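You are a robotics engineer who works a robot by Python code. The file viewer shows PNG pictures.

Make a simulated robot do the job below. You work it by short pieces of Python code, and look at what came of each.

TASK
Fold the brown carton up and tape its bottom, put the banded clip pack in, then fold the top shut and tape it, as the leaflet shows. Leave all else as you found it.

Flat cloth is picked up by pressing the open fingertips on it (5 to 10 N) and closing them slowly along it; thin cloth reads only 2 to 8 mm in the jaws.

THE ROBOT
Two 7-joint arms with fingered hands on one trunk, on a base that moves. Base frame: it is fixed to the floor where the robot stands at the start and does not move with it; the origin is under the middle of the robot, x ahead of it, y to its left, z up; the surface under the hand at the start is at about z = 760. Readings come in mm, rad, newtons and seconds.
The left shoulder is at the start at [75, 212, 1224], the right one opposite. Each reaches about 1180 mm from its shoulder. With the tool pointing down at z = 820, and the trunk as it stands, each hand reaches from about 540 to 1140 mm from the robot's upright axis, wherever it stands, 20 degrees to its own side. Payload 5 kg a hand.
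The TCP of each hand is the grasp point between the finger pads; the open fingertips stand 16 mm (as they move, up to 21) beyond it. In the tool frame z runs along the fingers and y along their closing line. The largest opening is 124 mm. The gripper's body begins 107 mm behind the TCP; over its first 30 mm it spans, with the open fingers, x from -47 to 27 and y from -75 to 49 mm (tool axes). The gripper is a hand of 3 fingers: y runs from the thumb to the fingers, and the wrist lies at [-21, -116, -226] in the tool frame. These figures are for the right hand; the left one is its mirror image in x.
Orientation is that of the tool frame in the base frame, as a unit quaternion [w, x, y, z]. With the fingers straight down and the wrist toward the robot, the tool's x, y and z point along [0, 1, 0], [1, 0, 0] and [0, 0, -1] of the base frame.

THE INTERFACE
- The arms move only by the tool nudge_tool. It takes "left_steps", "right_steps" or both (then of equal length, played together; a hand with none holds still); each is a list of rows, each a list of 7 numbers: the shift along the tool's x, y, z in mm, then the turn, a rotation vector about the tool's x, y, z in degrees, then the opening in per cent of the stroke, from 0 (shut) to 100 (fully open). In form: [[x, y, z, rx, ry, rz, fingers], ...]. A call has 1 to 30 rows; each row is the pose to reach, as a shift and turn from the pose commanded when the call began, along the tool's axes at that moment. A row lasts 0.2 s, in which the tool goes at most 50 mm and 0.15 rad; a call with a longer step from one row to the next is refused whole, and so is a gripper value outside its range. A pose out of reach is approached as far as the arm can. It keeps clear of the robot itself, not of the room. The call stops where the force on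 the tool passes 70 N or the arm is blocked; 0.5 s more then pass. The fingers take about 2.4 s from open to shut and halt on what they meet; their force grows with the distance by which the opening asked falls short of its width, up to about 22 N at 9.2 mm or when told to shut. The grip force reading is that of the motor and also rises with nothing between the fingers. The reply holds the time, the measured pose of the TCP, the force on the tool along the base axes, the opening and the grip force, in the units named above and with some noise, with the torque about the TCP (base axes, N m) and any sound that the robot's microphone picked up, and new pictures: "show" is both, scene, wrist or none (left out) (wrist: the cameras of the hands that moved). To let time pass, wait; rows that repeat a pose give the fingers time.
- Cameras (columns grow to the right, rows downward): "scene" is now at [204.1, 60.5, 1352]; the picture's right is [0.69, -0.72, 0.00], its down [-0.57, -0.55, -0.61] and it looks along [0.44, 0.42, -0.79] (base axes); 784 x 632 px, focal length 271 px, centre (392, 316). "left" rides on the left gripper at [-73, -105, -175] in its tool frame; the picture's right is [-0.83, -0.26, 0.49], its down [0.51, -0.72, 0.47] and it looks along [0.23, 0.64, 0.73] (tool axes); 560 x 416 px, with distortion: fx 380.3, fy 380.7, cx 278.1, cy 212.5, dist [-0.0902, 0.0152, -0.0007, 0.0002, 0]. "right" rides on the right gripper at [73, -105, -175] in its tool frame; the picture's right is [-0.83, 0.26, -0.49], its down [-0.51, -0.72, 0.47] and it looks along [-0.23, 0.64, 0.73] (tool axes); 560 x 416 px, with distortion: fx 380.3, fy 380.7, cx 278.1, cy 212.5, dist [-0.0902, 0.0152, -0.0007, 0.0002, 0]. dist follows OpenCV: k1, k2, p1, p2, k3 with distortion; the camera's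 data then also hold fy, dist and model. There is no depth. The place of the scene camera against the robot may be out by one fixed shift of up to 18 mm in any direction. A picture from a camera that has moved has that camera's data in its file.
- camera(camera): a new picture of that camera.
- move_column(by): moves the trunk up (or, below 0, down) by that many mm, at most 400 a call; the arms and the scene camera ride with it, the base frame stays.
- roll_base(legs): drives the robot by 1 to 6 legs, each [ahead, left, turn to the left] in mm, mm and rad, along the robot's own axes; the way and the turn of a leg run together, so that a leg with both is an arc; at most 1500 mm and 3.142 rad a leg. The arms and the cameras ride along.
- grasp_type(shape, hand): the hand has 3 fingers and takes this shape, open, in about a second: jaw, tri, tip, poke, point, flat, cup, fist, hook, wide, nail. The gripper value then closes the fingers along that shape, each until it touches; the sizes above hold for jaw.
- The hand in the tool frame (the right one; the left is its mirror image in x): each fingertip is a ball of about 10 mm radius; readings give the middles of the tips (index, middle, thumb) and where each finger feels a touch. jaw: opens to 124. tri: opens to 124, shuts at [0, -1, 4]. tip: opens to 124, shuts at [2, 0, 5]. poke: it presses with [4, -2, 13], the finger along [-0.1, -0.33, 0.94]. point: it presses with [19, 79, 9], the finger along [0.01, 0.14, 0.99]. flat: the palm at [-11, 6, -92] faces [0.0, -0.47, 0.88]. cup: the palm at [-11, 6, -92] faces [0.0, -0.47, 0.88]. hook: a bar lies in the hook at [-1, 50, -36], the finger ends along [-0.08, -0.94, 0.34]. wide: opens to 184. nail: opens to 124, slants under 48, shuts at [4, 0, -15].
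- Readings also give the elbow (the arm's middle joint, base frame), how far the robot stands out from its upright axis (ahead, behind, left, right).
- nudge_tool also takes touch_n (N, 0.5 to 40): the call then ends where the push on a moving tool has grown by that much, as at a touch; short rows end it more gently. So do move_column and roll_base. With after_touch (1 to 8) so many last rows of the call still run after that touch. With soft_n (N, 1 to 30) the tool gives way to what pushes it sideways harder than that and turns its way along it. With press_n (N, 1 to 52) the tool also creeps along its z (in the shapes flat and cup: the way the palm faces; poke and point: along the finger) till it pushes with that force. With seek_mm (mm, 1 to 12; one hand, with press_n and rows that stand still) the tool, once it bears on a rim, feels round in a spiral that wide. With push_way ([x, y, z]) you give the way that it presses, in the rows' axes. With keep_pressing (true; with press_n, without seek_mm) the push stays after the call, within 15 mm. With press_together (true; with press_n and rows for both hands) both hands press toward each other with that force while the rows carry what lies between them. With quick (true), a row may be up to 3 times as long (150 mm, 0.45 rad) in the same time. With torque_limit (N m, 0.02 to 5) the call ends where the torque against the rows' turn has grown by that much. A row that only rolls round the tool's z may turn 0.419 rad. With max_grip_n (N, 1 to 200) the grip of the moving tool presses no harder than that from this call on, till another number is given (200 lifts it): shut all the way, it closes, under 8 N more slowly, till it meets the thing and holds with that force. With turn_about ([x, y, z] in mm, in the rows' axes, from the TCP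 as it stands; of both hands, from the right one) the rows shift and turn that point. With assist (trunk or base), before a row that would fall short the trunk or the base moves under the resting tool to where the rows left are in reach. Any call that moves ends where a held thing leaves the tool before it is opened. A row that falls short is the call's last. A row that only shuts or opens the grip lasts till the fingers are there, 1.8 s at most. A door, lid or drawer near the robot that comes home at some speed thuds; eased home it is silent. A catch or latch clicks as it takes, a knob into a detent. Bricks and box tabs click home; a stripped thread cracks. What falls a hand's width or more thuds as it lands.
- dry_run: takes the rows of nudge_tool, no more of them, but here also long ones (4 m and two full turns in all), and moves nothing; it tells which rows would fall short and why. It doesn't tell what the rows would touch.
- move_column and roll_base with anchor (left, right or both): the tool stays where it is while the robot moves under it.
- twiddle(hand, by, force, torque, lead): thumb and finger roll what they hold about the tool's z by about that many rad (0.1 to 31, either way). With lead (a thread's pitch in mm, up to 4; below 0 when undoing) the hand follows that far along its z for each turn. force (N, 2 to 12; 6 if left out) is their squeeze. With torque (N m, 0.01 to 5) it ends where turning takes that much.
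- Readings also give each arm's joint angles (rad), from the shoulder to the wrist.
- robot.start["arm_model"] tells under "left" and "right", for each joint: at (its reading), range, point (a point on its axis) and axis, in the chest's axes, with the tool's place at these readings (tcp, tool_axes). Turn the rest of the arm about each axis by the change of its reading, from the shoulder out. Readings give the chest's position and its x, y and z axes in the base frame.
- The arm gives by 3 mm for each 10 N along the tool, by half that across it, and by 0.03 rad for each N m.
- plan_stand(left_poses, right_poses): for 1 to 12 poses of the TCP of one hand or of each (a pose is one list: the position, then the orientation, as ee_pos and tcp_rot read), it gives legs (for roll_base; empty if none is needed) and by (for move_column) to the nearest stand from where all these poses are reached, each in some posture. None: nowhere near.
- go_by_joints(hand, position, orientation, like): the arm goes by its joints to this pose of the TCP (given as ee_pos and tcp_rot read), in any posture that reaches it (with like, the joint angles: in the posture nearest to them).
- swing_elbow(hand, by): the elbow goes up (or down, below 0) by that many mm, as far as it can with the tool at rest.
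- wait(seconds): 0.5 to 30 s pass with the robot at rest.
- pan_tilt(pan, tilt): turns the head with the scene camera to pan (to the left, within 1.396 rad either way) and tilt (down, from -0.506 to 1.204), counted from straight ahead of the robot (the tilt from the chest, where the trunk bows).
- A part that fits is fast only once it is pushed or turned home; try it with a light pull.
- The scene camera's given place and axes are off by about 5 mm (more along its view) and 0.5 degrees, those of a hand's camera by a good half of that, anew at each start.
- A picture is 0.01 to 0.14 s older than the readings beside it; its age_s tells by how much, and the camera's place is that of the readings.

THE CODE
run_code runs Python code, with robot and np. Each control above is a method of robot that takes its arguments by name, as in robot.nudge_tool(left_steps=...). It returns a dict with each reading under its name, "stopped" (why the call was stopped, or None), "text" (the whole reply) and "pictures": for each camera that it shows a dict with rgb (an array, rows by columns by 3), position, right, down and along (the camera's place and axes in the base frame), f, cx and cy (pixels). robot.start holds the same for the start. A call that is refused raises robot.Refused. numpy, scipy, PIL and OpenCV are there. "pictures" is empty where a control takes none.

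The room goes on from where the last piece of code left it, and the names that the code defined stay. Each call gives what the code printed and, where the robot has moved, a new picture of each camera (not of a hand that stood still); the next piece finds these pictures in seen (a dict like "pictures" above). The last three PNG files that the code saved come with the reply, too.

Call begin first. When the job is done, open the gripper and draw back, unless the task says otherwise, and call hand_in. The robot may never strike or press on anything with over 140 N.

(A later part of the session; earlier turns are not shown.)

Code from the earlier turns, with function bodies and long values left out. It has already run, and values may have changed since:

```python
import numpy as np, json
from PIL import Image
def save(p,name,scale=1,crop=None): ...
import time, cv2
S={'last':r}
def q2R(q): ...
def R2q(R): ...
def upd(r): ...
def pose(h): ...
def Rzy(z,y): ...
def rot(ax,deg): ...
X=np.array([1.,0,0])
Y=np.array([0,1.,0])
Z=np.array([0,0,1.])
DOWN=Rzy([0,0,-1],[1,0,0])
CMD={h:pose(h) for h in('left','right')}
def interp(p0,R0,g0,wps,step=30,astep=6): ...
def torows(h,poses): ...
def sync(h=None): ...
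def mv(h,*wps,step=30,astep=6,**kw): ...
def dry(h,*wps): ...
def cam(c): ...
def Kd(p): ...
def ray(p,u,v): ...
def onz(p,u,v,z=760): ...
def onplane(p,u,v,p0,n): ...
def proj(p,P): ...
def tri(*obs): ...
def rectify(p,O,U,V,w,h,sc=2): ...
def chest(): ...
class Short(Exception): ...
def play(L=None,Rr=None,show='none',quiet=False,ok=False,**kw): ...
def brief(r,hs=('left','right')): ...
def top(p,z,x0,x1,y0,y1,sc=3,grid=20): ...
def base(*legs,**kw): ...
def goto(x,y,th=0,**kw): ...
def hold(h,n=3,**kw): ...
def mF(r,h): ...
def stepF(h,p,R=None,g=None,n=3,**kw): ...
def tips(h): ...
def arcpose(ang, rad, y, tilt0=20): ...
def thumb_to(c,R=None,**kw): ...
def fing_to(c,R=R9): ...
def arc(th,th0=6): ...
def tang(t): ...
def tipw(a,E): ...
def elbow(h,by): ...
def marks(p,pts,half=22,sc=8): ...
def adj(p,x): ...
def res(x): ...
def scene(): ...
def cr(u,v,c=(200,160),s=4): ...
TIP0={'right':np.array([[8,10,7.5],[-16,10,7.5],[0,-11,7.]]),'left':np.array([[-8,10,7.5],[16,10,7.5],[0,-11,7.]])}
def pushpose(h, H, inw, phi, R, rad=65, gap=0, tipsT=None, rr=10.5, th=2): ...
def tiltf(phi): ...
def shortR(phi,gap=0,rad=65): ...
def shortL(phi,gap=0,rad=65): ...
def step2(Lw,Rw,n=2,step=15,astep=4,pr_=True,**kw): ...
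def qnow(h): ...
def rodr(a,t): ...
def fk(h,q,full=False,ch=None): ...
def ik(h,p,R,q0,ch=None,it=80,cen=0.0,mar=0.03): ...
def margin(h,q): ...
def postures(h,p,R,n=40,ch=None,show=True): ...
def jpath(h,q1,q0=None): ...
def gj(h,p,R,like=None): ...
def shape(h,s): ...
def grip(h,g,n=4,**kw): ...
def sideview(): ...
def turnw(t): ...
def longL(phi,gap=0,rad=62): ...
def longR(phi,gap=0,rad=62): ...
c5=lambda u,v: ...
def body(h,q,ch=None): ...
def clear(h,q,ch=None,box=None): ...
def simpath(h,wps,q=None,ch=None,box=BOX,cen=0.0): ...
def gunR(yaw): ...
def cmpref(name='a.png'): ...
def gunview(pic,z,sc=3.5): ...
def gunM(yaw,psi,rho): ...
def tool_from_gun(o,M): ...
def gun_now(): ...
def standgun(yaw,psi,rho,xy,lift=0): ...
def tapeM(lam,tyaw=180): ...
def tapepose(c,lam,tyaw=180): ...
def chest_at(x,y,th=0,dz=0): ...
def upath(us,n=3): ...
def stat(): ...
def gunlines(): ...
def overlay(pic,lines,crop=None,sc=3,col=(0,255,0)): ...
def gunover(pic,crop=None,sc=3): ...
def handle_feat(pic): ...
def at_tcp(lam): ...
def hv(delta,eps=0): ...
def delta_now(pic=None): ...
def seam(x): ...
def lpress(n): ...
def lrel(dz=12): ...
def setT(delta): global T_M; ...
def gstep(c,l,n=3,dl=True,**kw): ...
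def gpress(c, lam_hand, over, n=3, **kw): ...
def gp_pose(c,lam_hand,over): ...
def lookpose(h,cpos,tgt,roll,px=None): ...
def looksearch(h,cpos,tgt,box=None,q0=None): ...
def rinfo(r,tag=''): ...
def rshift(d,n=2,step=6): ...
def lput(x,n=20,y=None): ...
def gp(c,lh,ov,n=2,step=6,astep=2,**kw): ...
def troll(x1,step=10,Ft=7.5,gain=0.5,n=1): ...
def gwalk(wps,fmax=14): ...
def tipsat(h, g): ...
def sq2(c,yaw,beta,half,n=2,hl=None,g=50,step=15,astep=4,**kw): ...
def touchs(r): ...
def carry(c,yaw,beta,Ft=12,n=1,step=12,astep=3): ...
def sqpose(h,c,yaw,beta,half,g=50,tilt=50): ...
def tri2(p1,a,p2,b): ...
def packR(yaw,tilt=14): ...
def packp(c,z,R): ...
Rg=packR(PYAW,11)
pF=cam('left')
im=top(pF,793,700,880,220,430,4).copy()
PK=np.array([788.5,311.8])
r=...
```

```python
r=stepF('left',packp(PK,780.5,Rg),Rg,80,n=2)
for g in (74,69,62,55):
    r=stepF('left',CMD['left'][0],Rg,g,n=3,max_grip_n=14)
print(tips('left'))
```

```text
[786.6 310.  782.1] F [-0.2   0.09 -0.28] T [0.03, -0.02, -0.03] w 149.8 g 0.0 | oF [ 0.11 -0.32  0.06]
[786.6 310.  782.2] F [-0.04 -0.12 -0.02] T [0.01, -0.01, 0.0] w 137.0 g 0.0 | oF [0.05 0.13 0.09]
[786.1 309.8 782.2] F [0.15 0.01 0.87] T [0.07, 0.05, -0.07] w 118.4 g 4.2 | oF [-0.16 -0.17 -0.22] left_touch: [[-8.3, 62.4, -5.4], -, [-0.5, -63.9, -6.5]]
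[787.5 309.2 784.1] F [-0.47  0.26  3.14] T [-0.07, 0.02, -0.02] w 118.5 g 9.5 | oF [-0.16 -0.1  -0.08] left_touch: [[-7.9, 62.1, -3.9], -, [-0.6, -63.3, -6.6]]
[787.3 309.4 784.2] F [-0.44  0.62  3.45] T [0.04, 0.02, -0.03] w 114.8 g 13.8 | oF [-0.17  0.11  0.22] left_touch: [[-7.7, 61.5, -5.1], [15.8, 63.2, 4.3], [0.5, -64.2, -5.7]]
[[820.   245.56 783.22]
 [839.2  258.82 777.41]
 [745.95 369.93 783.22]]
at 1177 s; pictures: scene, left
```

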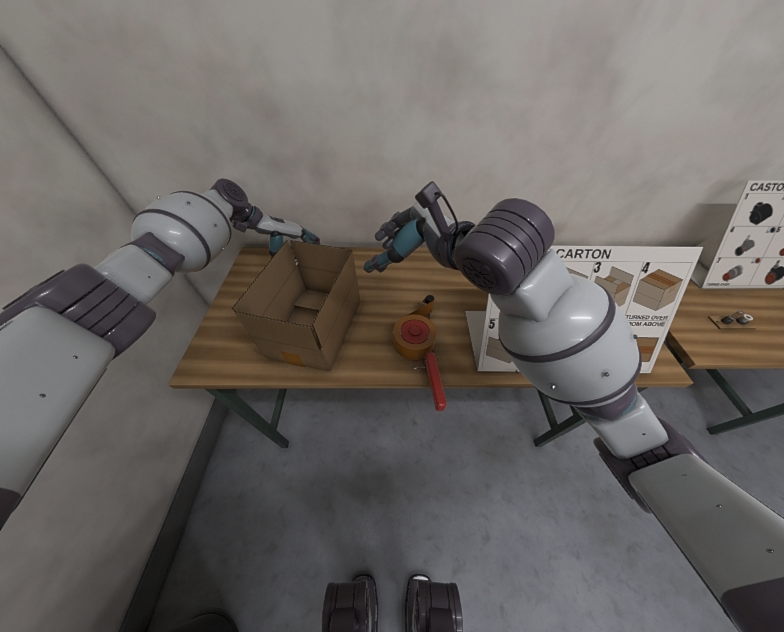

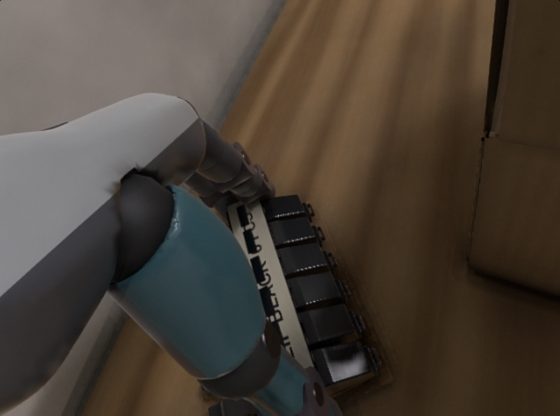

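```python
p0=CMD['left'][0].copy()
for dz in (5,10,18):
    r=stepF('left',p0+[0,0,dz],Rg,55,n=4)
r=upd(robot.wait(seconds=2)); print(mF(r,'left'),r['left_width'],touchs(r),r['left_wrist_torque'])
save(cam('left'),'e.png',2)
```

```text
[786.5 310.4 786.8] F [ 0.19 -0.11 -0.72] T [-0.02, 0.0, 0.01] w 114.9 g 14.4 | oF [0.14 0.07 0.2 ] left_touch: [[-8.3, 61.5, -5.0], [15.6, 62.0, 4.1], [0.2, -63.9, -5.7]]
[784.8 310.1 791.7] F [ 0.05 -0.03 -0.9 ] T [0.03, 0.04, 0.0] w 114.9 g 14.6 | oF [-0.08 -0.01 -0.23] left_touch: [[-7.8, 61.9, -4.7], [16.0, 61.3, 4.2], [0.3, -63.7, -5.5]]
[787.6 309.8 799.9] F [ 0.    0.22 -0.54] T [-0.01, -0.02, -0.03] w 114.9 g 13.9 | oF [0.03 0.29 0.11] left_touch: [[-7.1, 61.3, -5.0], [16.0, 62.3, 4.2], [-0.4, -63.5, -5.9]]
[-0.24  0.01 -0.55] 114.9 ['left_touch: [[-7.2, 62.1, -5.0], [16.5, 62.0, 4.2], [-0.4, -64.2, -5.8]]'] [0.04, 0.0, -0.04]
at 1183 s; pictures: scene, left, e.png
```

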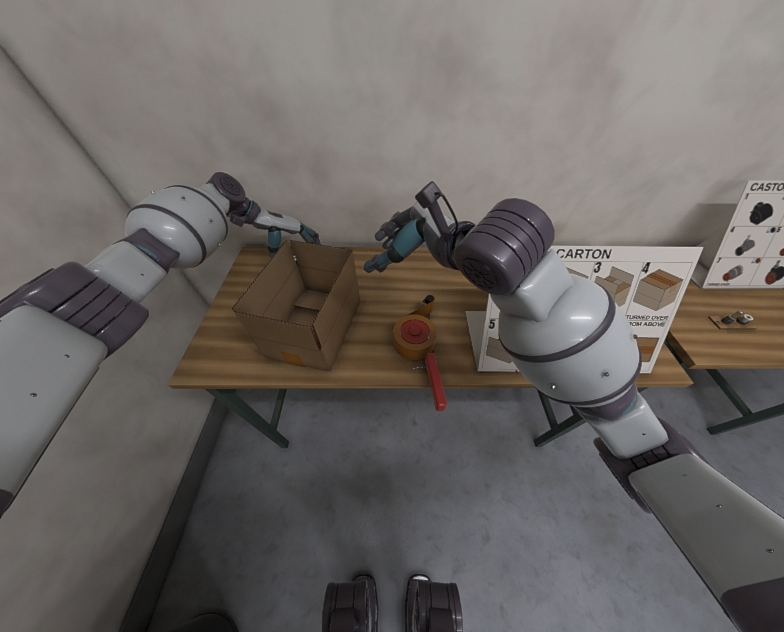

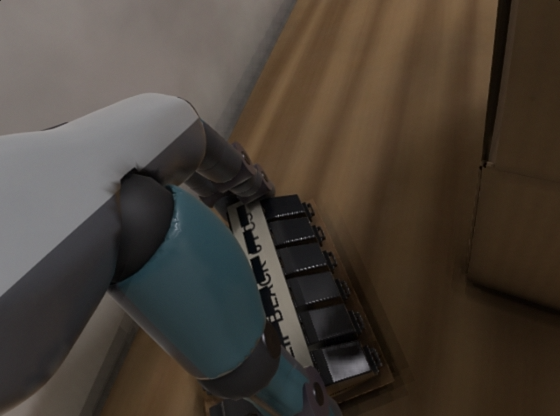

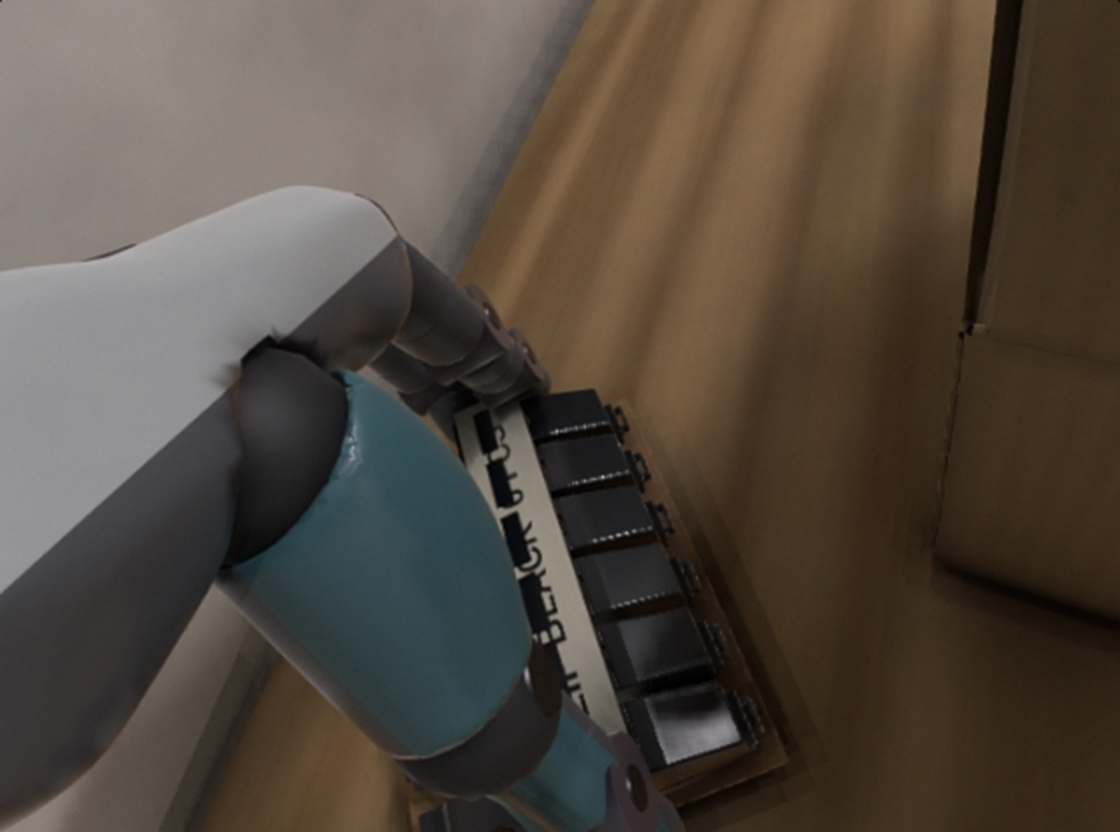

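```python
BC=np.array([546.5,217.]); BYAW=-13.5
ex_=rot(Z,BYAW)@X; ey_=rot(Z,BYAW)@Y
Rb=packR(BYAW,11); pb=np.array([*BC,0])+4*ex_-8*ey_
r=mv('left',(np.array([780,325,900.]),Rg),(np.array([760,330,1010.]),packR(-45,11)),step=20,astep=3,quiet=True); print(r['left_width'],mF(r,'left'))
r=mv('left',(pb+[0,0,1010],Rb),step=20,astep=3,quiet=True); print(r['left_width'],mF(r,'left'),r['stands out'],qnow('left'))
r=mv('left',(pb+[0,0,975],Rb),step=10,quiet=True)
ps=scene(); im=top(ps,953,380,720,60,380,3); Image.fromarray(im).save('t.png'); save(cam('left'),'l.png',1.5)
```

```text
118.2 [-0.2  0.2 -0.5]
118.2 [ 0.1  0.1 -1.9] [782.0, 261.0, 716.0, 503.0] [ 1.66  1.11 -1.12  2.12  1.16 -1.15  0.83]
at 1190 s; pictures: scene, left, t.png, l.png
```

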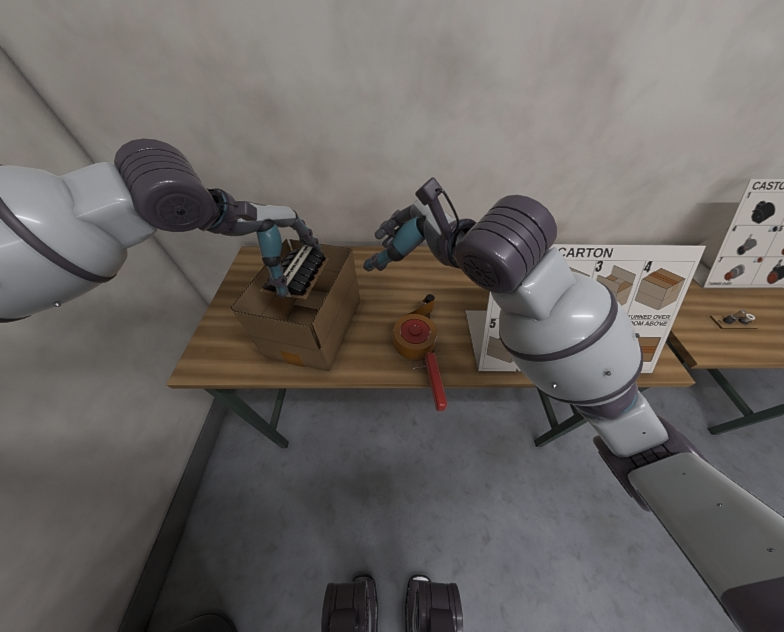

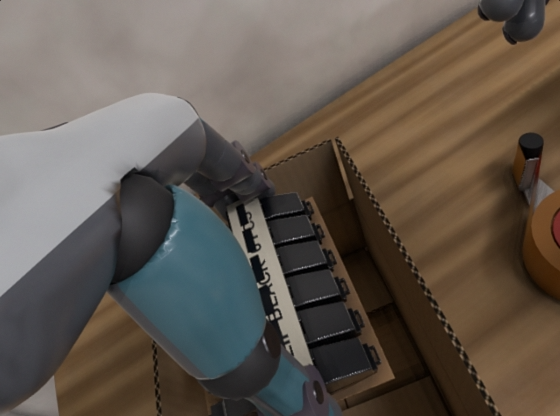

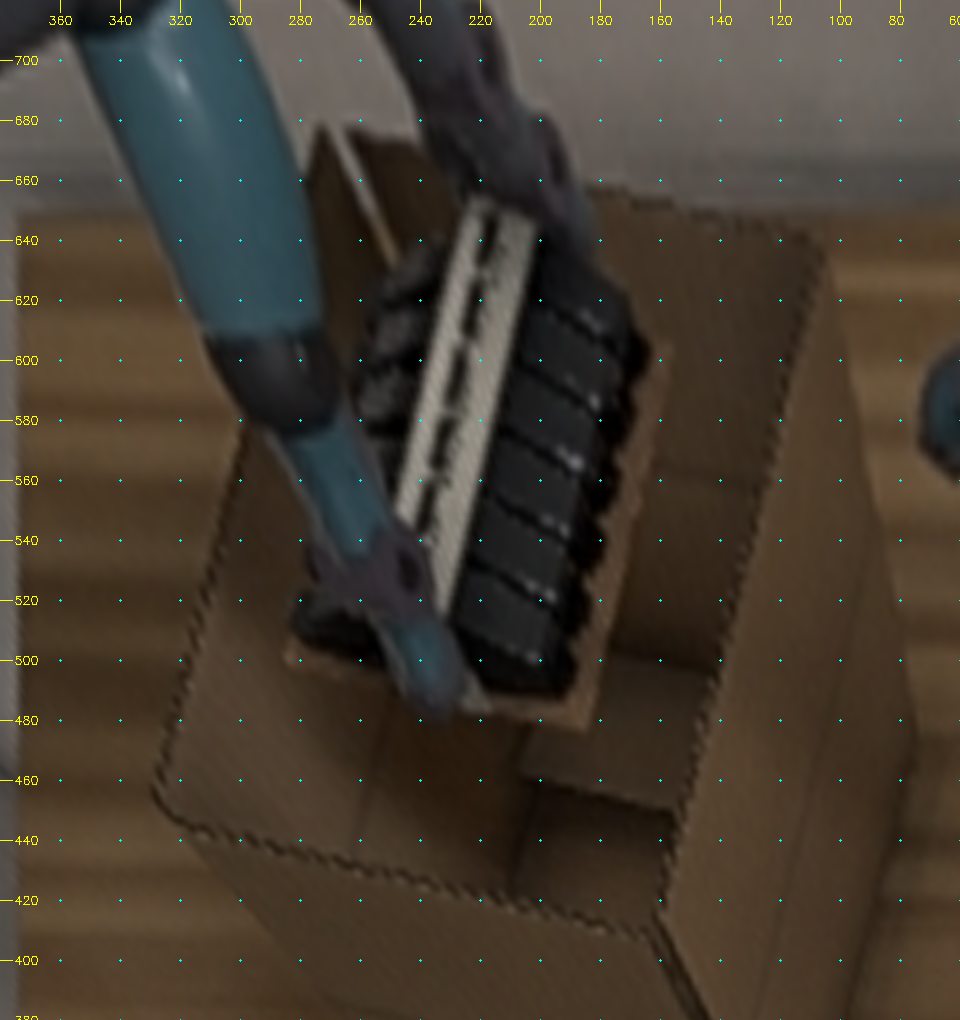

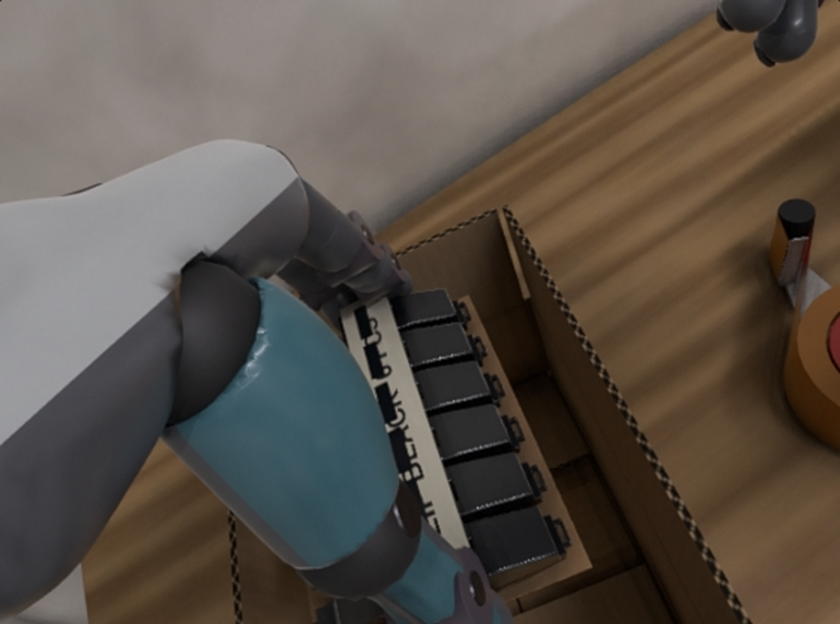

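```python
r=mv('left',(pb+[0,0,860],Rb),step=12,quiet=True); print(mF(r,'left'))
for z in (835,820,810,802,796):
    r=stepF('left',pb+[0,0,z],Rb,55,n=2)
    if mF(r,'left')[2]>4: break
save(scene(),'s.png',4,(170,170,400,390)); save(cam('right'),'r.png',1.5)
```

```text
[-0.1 -0.7 -1.4]
[546.3 209.5 834.5] F [-0.02  0.23 -0.74] T [-0.02, -0.02, 0.03] w 115.4 g 14.0 | oF [-0.06 -0.38  0.1 ] left_touch: [[-8.2, 62.4, -4.2], [14.9, 61.6, 3.6], [-0.1, -63.8, -5.4]]
[549.  207.6 820.9] F [ 0.17  0.01 -0.82] T [-0.04, 0.0, -0.01] w 115.4 g 13.8 | oF [0.42 0.15 0.15] left_touch: [[-8.1, 62.3, -4.2], [15.2, 62.1, 3.7], [0.7, -64.1, -5.3]]
[548.9 209.  810.5] F [-0.4  -0.18 -0.99] T [-0.01, 0.0, 0.01] w 115.4 g 13.7 | oF [-0.24 -0.66  0.2 ] left_touch: [[-7.7, 61.9, -3.6], [14.3, 61.9, 4.4], [0.0, -63.8, -4.9]]
[549.1 209.6 805.9] F [ 0.41 -0.2   3.34] T [0.04, 0.04, -0.02] w 115.5 g 14.3 | oF [-0.09  0.02  0.39] left_touch: [[-7.8, 62.0, -3.6], [15.3, 61.9, 3.5], [-1.2, -63.9, -5.1]]
[549.9 208.3 800.4] F [-0.56 -0.72  4.25] T [0.03, 0.06, -0.02] w 115.2 g 13.9 | oF [-0.25 -0.33 -0.03] left_touch: [[-8.0, 62.3, -4.2], [15.1, 61.9, 3.8], [-1.2, -63.6, -5.3]]
at 1196 s; pictures: scene, left, s.png, r.png
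```

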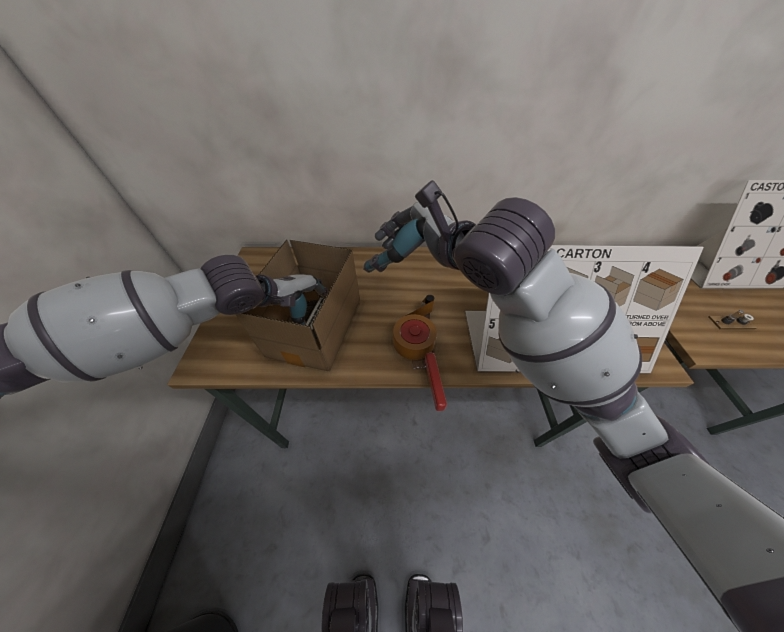

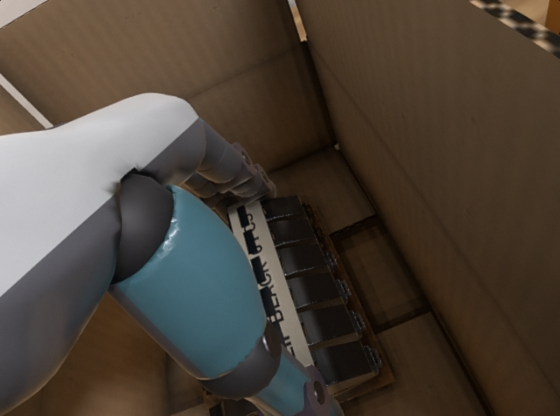

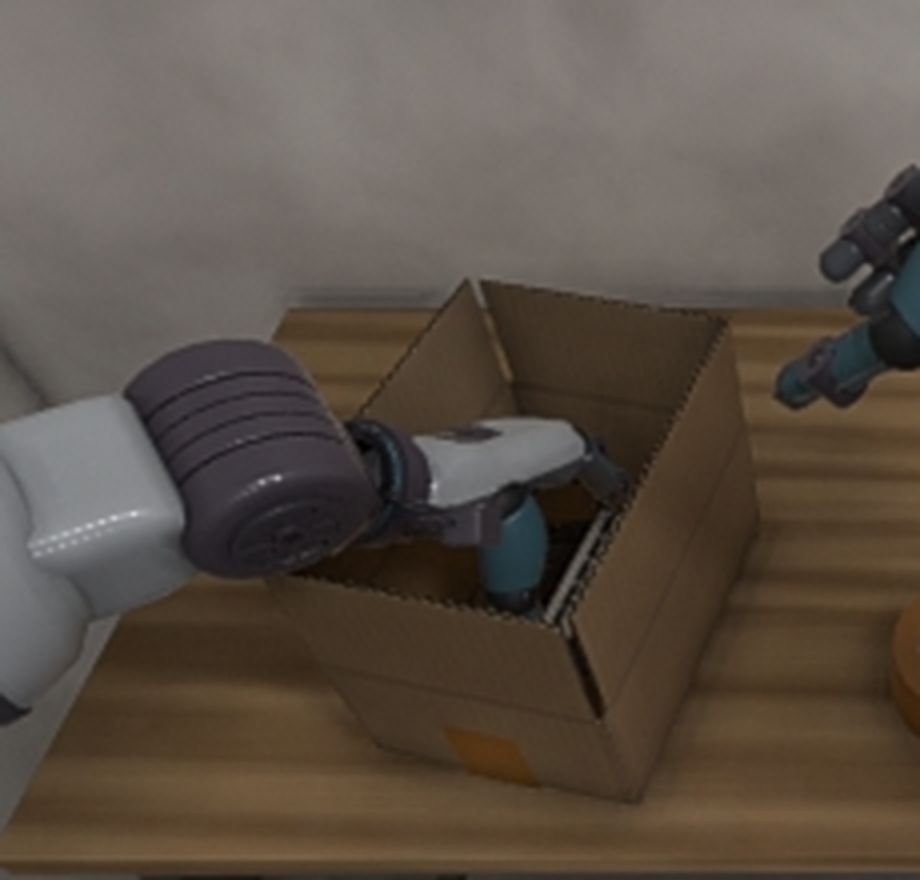

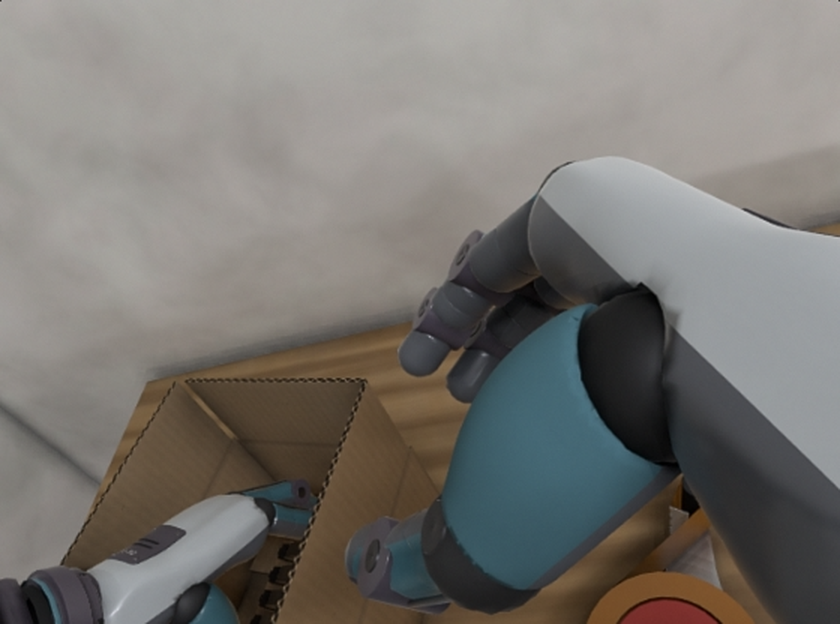

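```python
for z in (793,790,787.5,785.5):
    r=stepF('left',pb+[0,0,z],Rb,55,n=3)
    if mF(r,'left')[2]>8 or np.linalg.norm(mF(r,'left')[:2])>2.5: break
save(scene(),'s.png',5,(190,220,370,380))
```

```text
[550.9 207.9 796.9] F [ 0.04 -0.33  3.92] T [0.05, 0.03, 0.01] w 115.0 g 14.4 | oF [-0.17  0.25  0.09] left_touch: [[-8.3, 61.9, -5.2], [15.2, 61.6, 4.6], [-1.4, -64.2, -5.2]]
[550.7 207.8 794.5] F [-0.63 -0.07  4.36] T [0.02, 0.07, 0.05] w 115.0 g 13.8 | oF [-0.03 -0.01  0.25] left_touch: [[-8.1, 61.6, -4.0], [15.6, 62.5, 4.0], [0.1, -63.9, -4.8]]
[549.8 207.4 792.1] F [0.76 0.17 4.87] T [0.05, 0.07, 0.04] w 115.0 g 14.0 | oF [ 0.11 -0.14  0.01] left_touch: [[-8.5, 61.4, -4.1], [14.7, 62.2, 3.7], [0.0, -64.0, -5.7]]
[550.1 207.3 791.8] F [-1.02  0.6   7.47] T [0.0, 0.08, 0.04] w 115.0 g 14.3 | oF [ 0.21 -0.02  0.36] left_touch: [[-8.0, 61.5, -4.0], [15.0, 62.0, 4.1], [0.1, -63.7, -6.0]]
at 1200 s; pictures: scene, left, s.png
```

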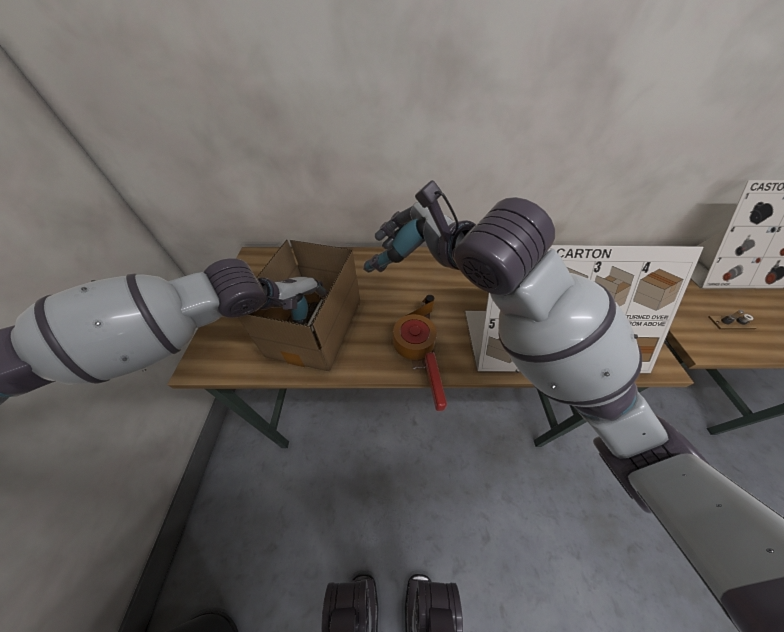

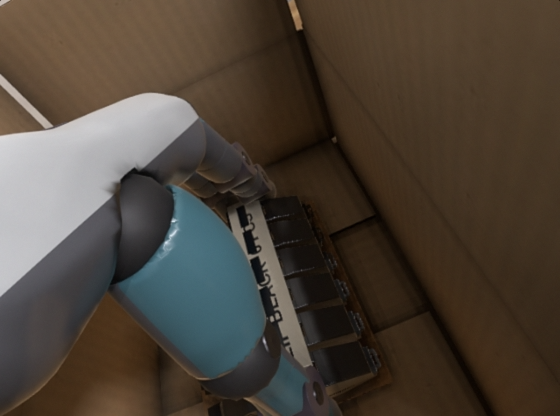

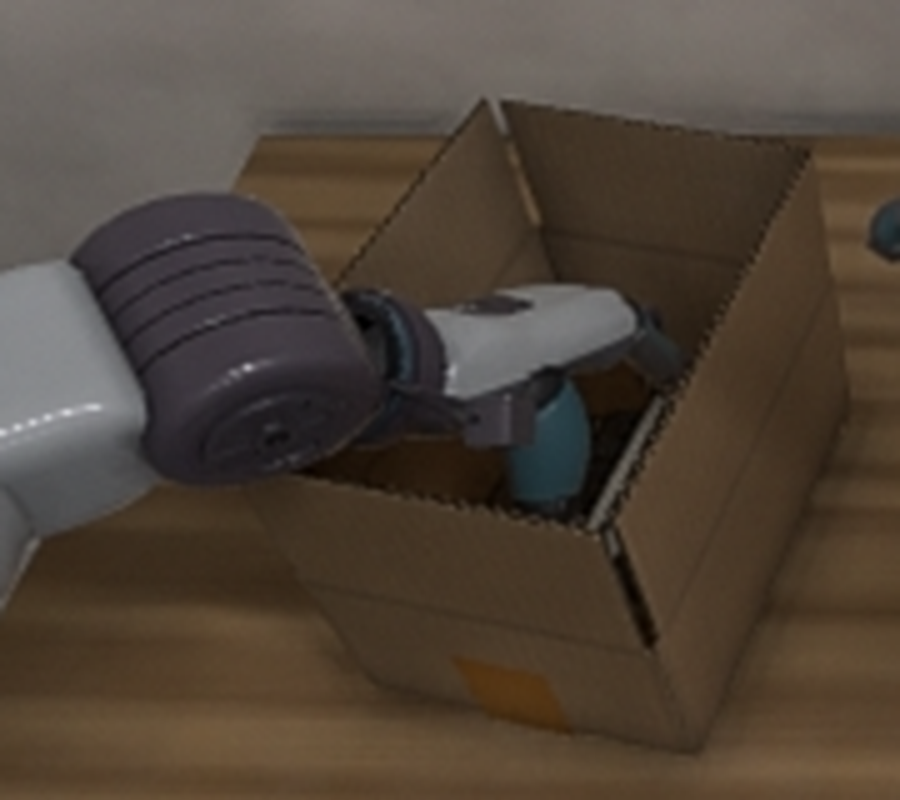

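```python
for i in range(4):
    r=upd(robot.wait(seconds=30)); print(r['time'],r['left_ee_pos'],mF(r,'left'),r['left_width'])
```

```text
1229.7 [549.6, 208.3, 790.9] [-0.77  0.84  6.76] 115.0
1259.7 [549.6, 208.2, 791.2] [-0.34  0.44  6.27] 114.9
1289.7 [549.3, 208.2, 791.2] [-1.27 -0.32  8.03] 115.6
1319.7 [549.3, 208.2, 791.3] [-1.56 -0.25  8.25] 115.6
at 1320 s; pictures: scene
```

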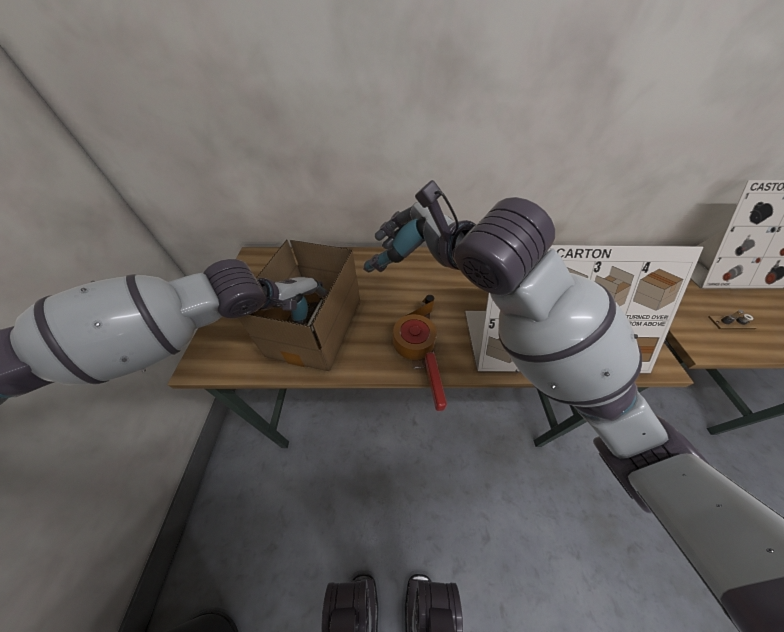

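```python
for z in (789,792,795,798,801,804,807):
    r=stepF('left',pb+[0,0,z],Rb,55,n=3)
    if mF(r,'left')[2]<0.3: break
ZP=z
```

```text
[548.9 209.2 792.6] F [-0.87 -0.74  2.72] T [-0.04, -0.07, -0.03] w 115.5 g 14.0 | oF [ 0.11 -0.32  0.06] left_touch: [[-6.3, 63.1, -3.1], [14.4, 63.2, 4.5], [0.3, -63.3, -5.3]]
[550.1 208.3 794.3] F [-0.06  0.11 -0.75] T [0.03, -0.04, 0.01] w 115.5 g 14.4 | oF [-0.23  0.15 -0.06] left_touch: [[-6.8, 62.7, -3.2], [14.8, 62.9, 4.7], [0.6, -62.4, -5.3]]
at 1322 s; pictures: scene
```

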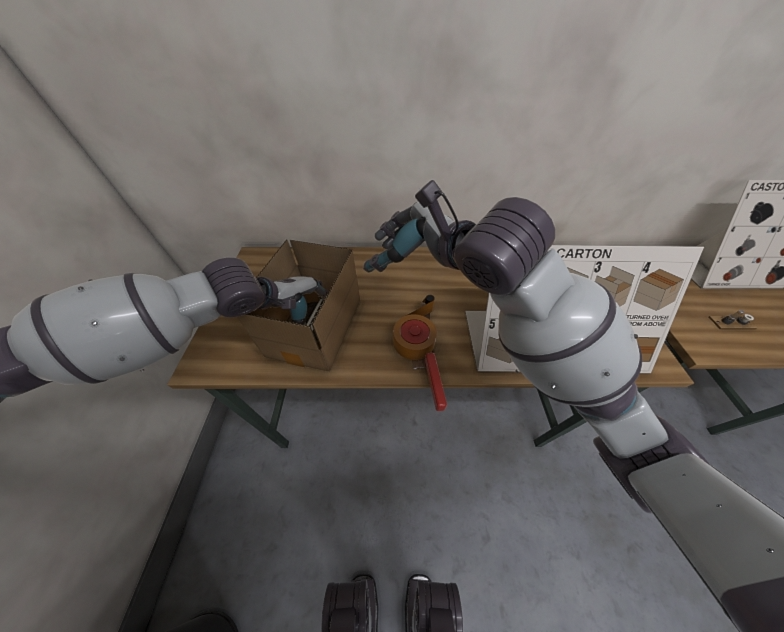

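```python
r=stepF('left',pb+[0,0,790.5],Rb,55,n=2)
for g in (66,72,78): r=stepF('left',pb+[0,0,790.5],Rb,g,n=2,max_grip_n=200)
r=mv('left',(pb+[0,0,830],Rb,78),step=8,quiet=True); print(mF(r,'left'),touchs(r))
r=mv('left',(pb+[0,0,1000],Rb,78),step=20,quiet=True); print(mF(r,'left'))
save(cam('left'),'l.png',2)
r=shape('left','jaw'); sync('left')
r=mv('left',(np.array([520,370,1030.]),packR(-13.5,20),0),quiet=True)
ps=scene(); save(ps,'s.png',5,(190,220,370,380)); Image.fromarray(top(ps,950,380,720,60,380,3)).save('t.png')
```

```text
[547.9 209.  791.7] F [0.66 0.59 3.58] T [0.01, -0.02, 0.04] w 115.6 g 13.8 | oF [ 0.3  -0.07  0.1 ] left_touch: [[-7.1, 63.6, -3.1], [16.0, 63.3, 3.7], [-0.2, -63.3, -6.0]]
[548.9 208.  793.1] F [-0.12  0.15  0.8 ] T [-0.01, 0.02, 0.02] w 117.8 g 4.5 | oF [-0.04 -0.01  0.01] left_touch: [[-7.4, 63.1, -1.0], [15.9, 62.5, 5.2], [0.4, -63.6, -4.0]]
[548.6 208.1 791.5] F [0.03 0.06 0.94] T [0.0, 0.0, 0.02] w 132.6 g 0.0 | oF [0.   0.02 0.16]
[548.6 208.1 791.6] F [-0.01 -0.15  0.27] T [0.02, 0.02, 0.02] w 143.2 g 0.0 | oF [ 0.22 -0.22  0.18]
[-0.3  0.6  0.3] []
[-0.3 -0.1 -0.5]
at 1333 s; pictures: scene, left, l.png, s.png, t.png
```

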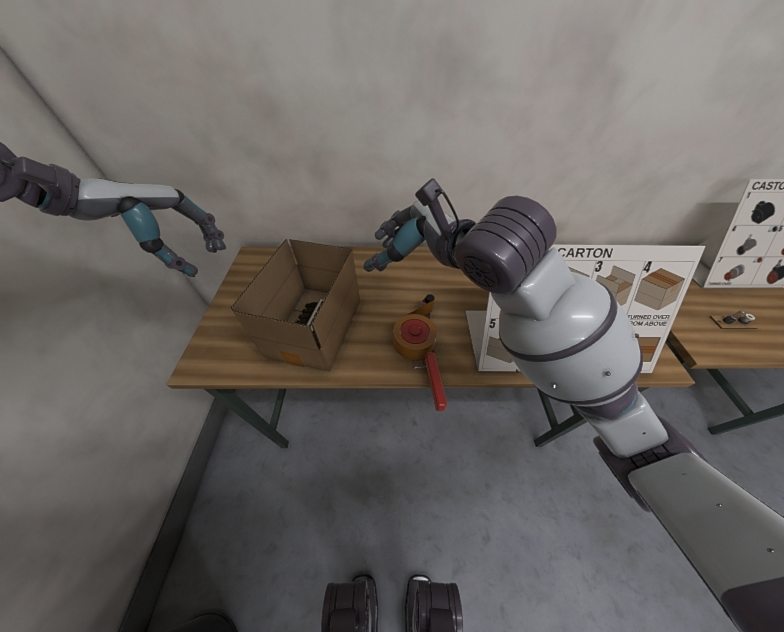

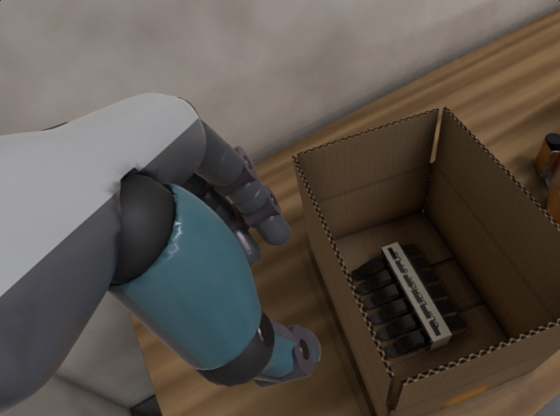

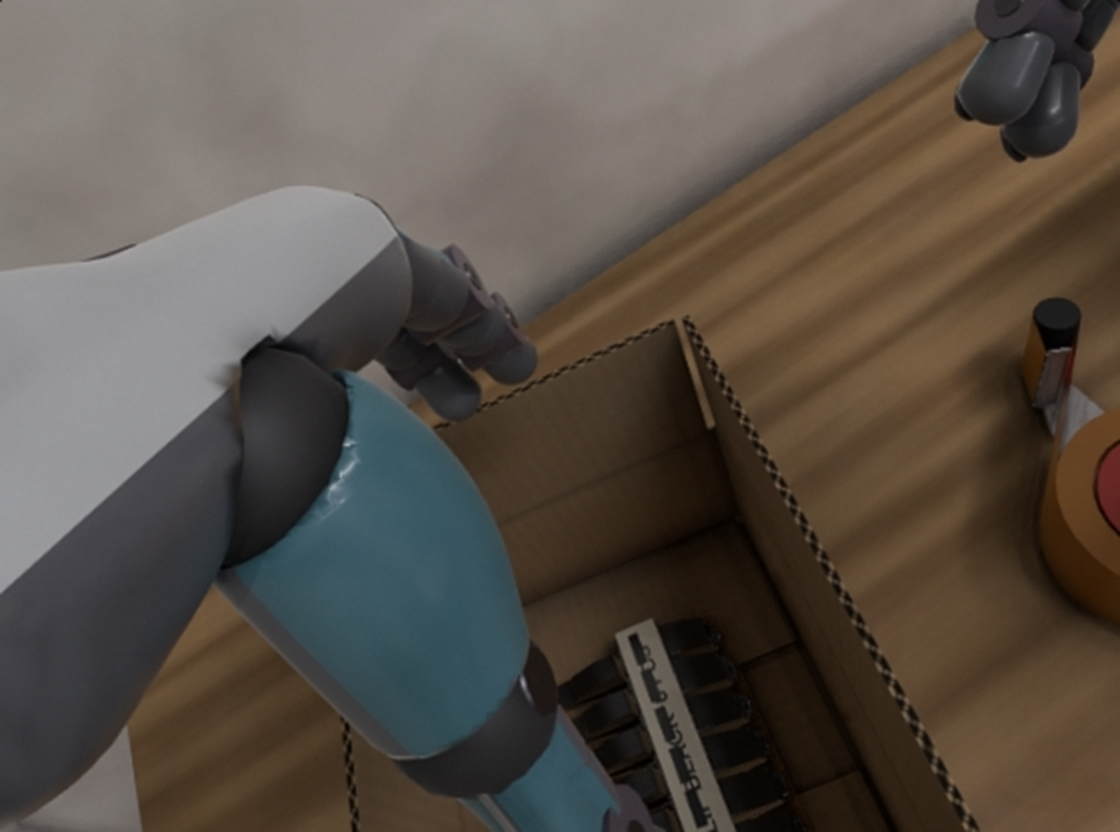

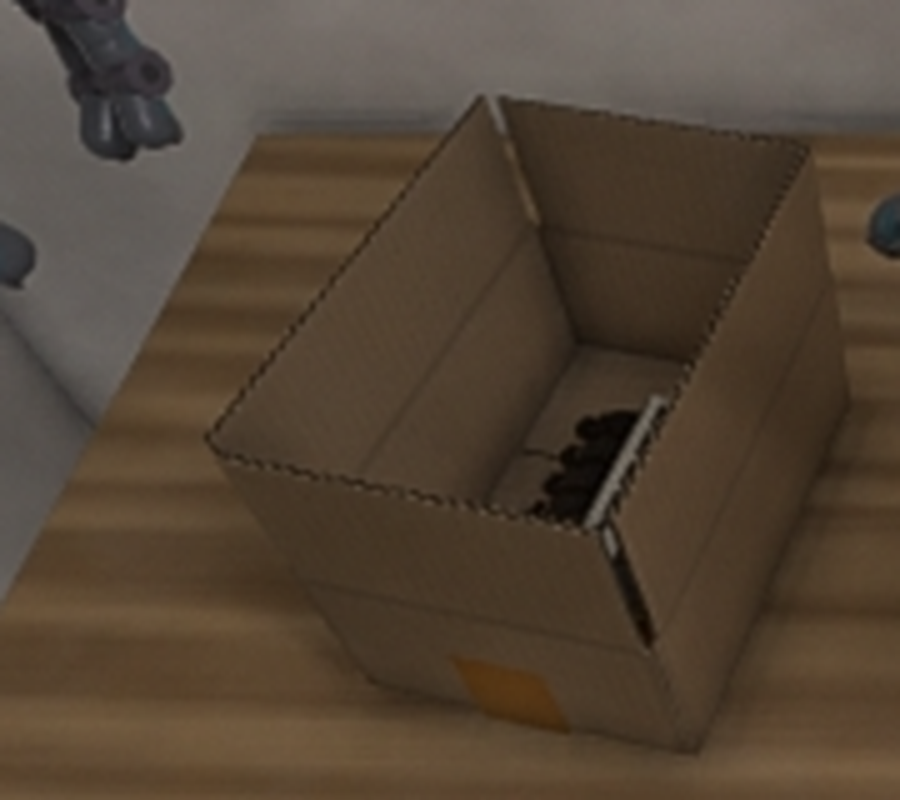

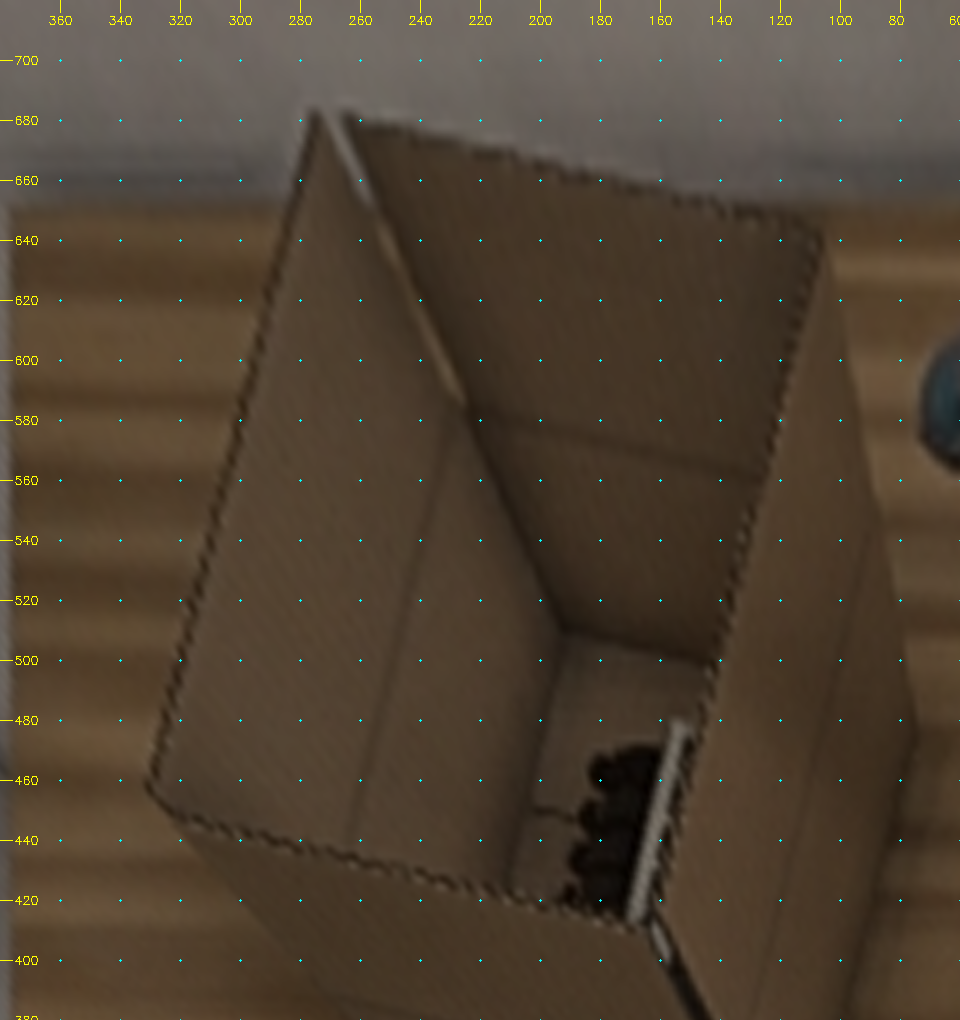

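```python
print(TIP0)
pl=cam('left'); save(pl,'l.png',3,(280,80,560,416))
Hf=np.array([*BC,863.])+120*ex_; Hn=np.array([*BC,863.])-120*ex_
def sfar(phi,gap=0,rad=65,tilt=14): return pushpose('left',Hf-6*ey_,-ex_,phi,rot(Z,BYAW-90)@rot(X,-tilt)@DOWN,rad,gap)
def snear(phi,gap=0,rad=65,tilt=14): return pushpose('right',Hn+6*ey_,ex_,phi,rot(Z,BYAW+90)@rot(X,-tilt)@DOWN,rad,gap)
print('left'); simpath('left',[(np.array([660,300,1030.]),rot(Z,-60)@DOWN),(sfar(0,15)[0]+[0,0,70],sfar(0)[1]),sfar(0,15),sfar(45),sfar(90),sfar(135)],box=None)
print('right'); simpath('right',[(np.array([420,100,1030.]),rot(Z,40)@DOWN),(snear(0,15)[0]+[0,0,70],snear(0)[1]),snear(0,15),snear(45),snear(90),snear(135)],box=None)
TY=180+BYAW
print('tape'); ch=chest_at(-210,30)
def tp(s,z): return np.array([*(BC+s*ex_[:2]),z])
q0=np.array([1.6,0.44,-1.2,1.5,0.6,-0.2,2.2])
simpath('right',[gp_pose(tp(155,930),-12,0),gp_pose(tp(148,810),-12,0),gp_pose(tp(134,810),-15,27),gp_pose(tp(134,862),11,24),gp_pose(tp(0,878),22,14),gp_pose(tp(-115,878),22,14),gp_pose(tp(-134,858),103,-6),gp_pose(tp(-134,810),103,-6)],q=q0,ch=ch,box=None)
```

```text
{'right': array([[  8. ,  10. ,   7.5],
       [-16. ,  10. ,   7.5],
       [  0. , -11. ,   7. ]]), 'left': array([[ -8. ,  10. ,   7.5],
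       [ 16. ,  10. ,   7.5],
       [  0. , -11. ,   7. ]])}
left
[ 660.  300. 1030.] e 0.000 [ 1.72  0.96 -1.03  1.56  1.7  -1.26 -0.54] m 0.75 el [ 231.  594. 1152.] {'leaf': (529, 'palm'), 'table': (323, 'elbow'), 'wall': (135, 'elbow')}
[ 698.  174. 1003.] e 0.000 [ 1.86  0.46 -1.13  0.91  1.9  -1.8  -1.2 ] m 0.21 el [ 379.  402. 1159.] {'leaf': (422, 'palm'), 'table': (299, 'elbow'), 'wall': (34, 'wrist')}
[698. 174. 933.] e 0.000 [ 1.79  0.45 -1.15  0.88  1.87 -1.74 -1.27] m 0.27 el [ 375.  398. 1128.] {'leaf': (407, 'palm'), 'table': (232, 'thumb'), 'wall': (34, 'wrist')}
[634. 190. 924.] e 0.000 [ 1.7   0.61 -1.12  1.2   1.9  -1.68 -1.15] m 0.33 el [ 332.  467. 1104.] {'leaf': (399, 'palm'), 'table': (223, 'thumb'), 'wall': (98, 'wrist')}
[590. 200. 887.] e 0.000 [ 1.62  0.7  -1.12  1.35  1.9  -1.61 -1.12] m 0.39 el [ 299.  502. 1082.] {'leaf': (397, 'palm'), 'table': (185, 'thumb'), 'wall': (142, 'wrist')}
[595. 199. 837.] e 0.000 [ 1.58  0.67 -1.14  1.29  1.87 -1.58 -1.18] m 0.43 el [ 299.  492. 1063.] {'leaf': (398, 'palm'), 'table': (136, 'thumb'), 'wall': (137, 'wrist')}
right
[ 420.  100. 1030.] e 0.000 [ 1.53  0.41 -0.98  2.26  0.87 -1.71  0.77] m 0.25 el [ 340. -368. 1024.] {'leaf': (99, 'elbow'), 'table': (166, 'elbow'), 'wall': (455, 'elbow')}
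[ 388.  261. 1001.] e 0.000 [ 1.63  0.15 -1.21  2.08  0.86 -1.49  0.28] m 0.43 el [ 380. -245. 1045.] {'leaf': (76, 'elbow'), 'table': (184, 'elbow'), 'wall': (415, 'elbow')}
[388. 261. 931.] e 0.000 [ 1.54  0.19 -1.29  2.07  0.76 -1.4   0.26] m 0.45 el [ 360. -260. 1007.] {'leaf': (73, 'elbow'), 'table': (147, 'elbow'), 'wall': (434, 'elbow')}
[451. 246. 922.] e 0.000 [ 1.55  0.23 -1.26  1.96  0.82 -1.31  0.15] m 0.56 el [ 361. -281. 1014.] {'leaf': (77, 'elbow'), 'table': (155, 'elbow'), 'wall': (429, 'fore')}
[496. 235. 885.] e 0.000 [ 1.53  0.26 -1.27  1.85  0.83 -1.22  0.05] m 0.66 el [ 354. -292. 1006.] {'leaf': (78, 'elbow'), 'table': (147, 'elbow'), 'wall': (386, 'palm')}
[490. 237. 835.] e 0.000 [ 1.47  0.26 -1.31  1.83  0.77 -1.16  0.04] m 0.66 el [ 339. -295.  982.] {'leaf': (78, 'elbow'), 'table': (125, 'elbow'), 'wall': (392, 'palm')}
tape
[ 769.  160. 1114.] e 0.000 [ 1.64  0.39 -1.14  1.36  0.61 -0.35  2.25] m 0.75 el [ 283. -335. 1064.] {'leaf': (51, 'fore'), 'table': (219, 'elbow'), 'wall': (164, 'palm')}
[762. 161. 994.] e 0.000 [ 1.48  0.35 -1.1   1.28  0.48 -0.22  2.24] m 0.75 el [ 255. -317.  995.] {'leaf': (20, 'fore'), 'table': (153, 'fore'), 'wall': (171, 'palm')}
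[ 670.  183. 1008.] e 0.000 [ 1.32  0.38 -0.97  1.59  0.35 -0.46  2.3 ] m 0.70 el [ 211. -332.  941.] {'leaf': (72, 'fore'), 'table': (142, 'fore'), 'wall': (262, 'palm')}
[ 595.  201. 1042.] e 0.000 [ 1.12  0.33 -0.84  1.75 -0.12 -0.33  2.19] m 0.73 el [ 154. -311.  875.] {'leaf': (112, 'fore'), 'table': (116, 'fore'), 'wall': (334, 'palm')}
[ 461.  233. 1056.] e 0.000 [ 0.91  0.29 -0.82  2.01 -0.36 -0.38  2.08] m 0.50 el [  74. -292.  817.] {'leaf': (193, 'fore'), 'table': (146, 'fore'), 'wall': (463, 'palm')}
[ 350.  260. 1056.] e 0.000 [ 0.75  0.25 -0.89  2.2  -0.49 -0.5   2.01] m 0.31 el [   3. -272.  783.] {'leaf': (271, 'fore'), 'table': (214, 'fore'), 'wall': (575, 'palm')}
[222. 291. 868.] e 0.000 [ 0.34 -0.05 -0.49  1.75 -0.99  1.11  1.  ] m 0.35 el [-178. -140.  756.] {'leaf': (268, 'wrist'), 'table': (103, 'wrist'), 'wall': (600, 'thumb')}
[222. 291. 820.] e 0.000 [ 0.34 -0.06 -0.47  1.64 -0.96  1.18  0.92] m 0.34 el [-177. -136.  756.] {'leaf': (272, 'wrist'), 'table': (103, 'wrist'), 'wall': (600, 'thumb')}
at 1335 s; pictures: l.png
```

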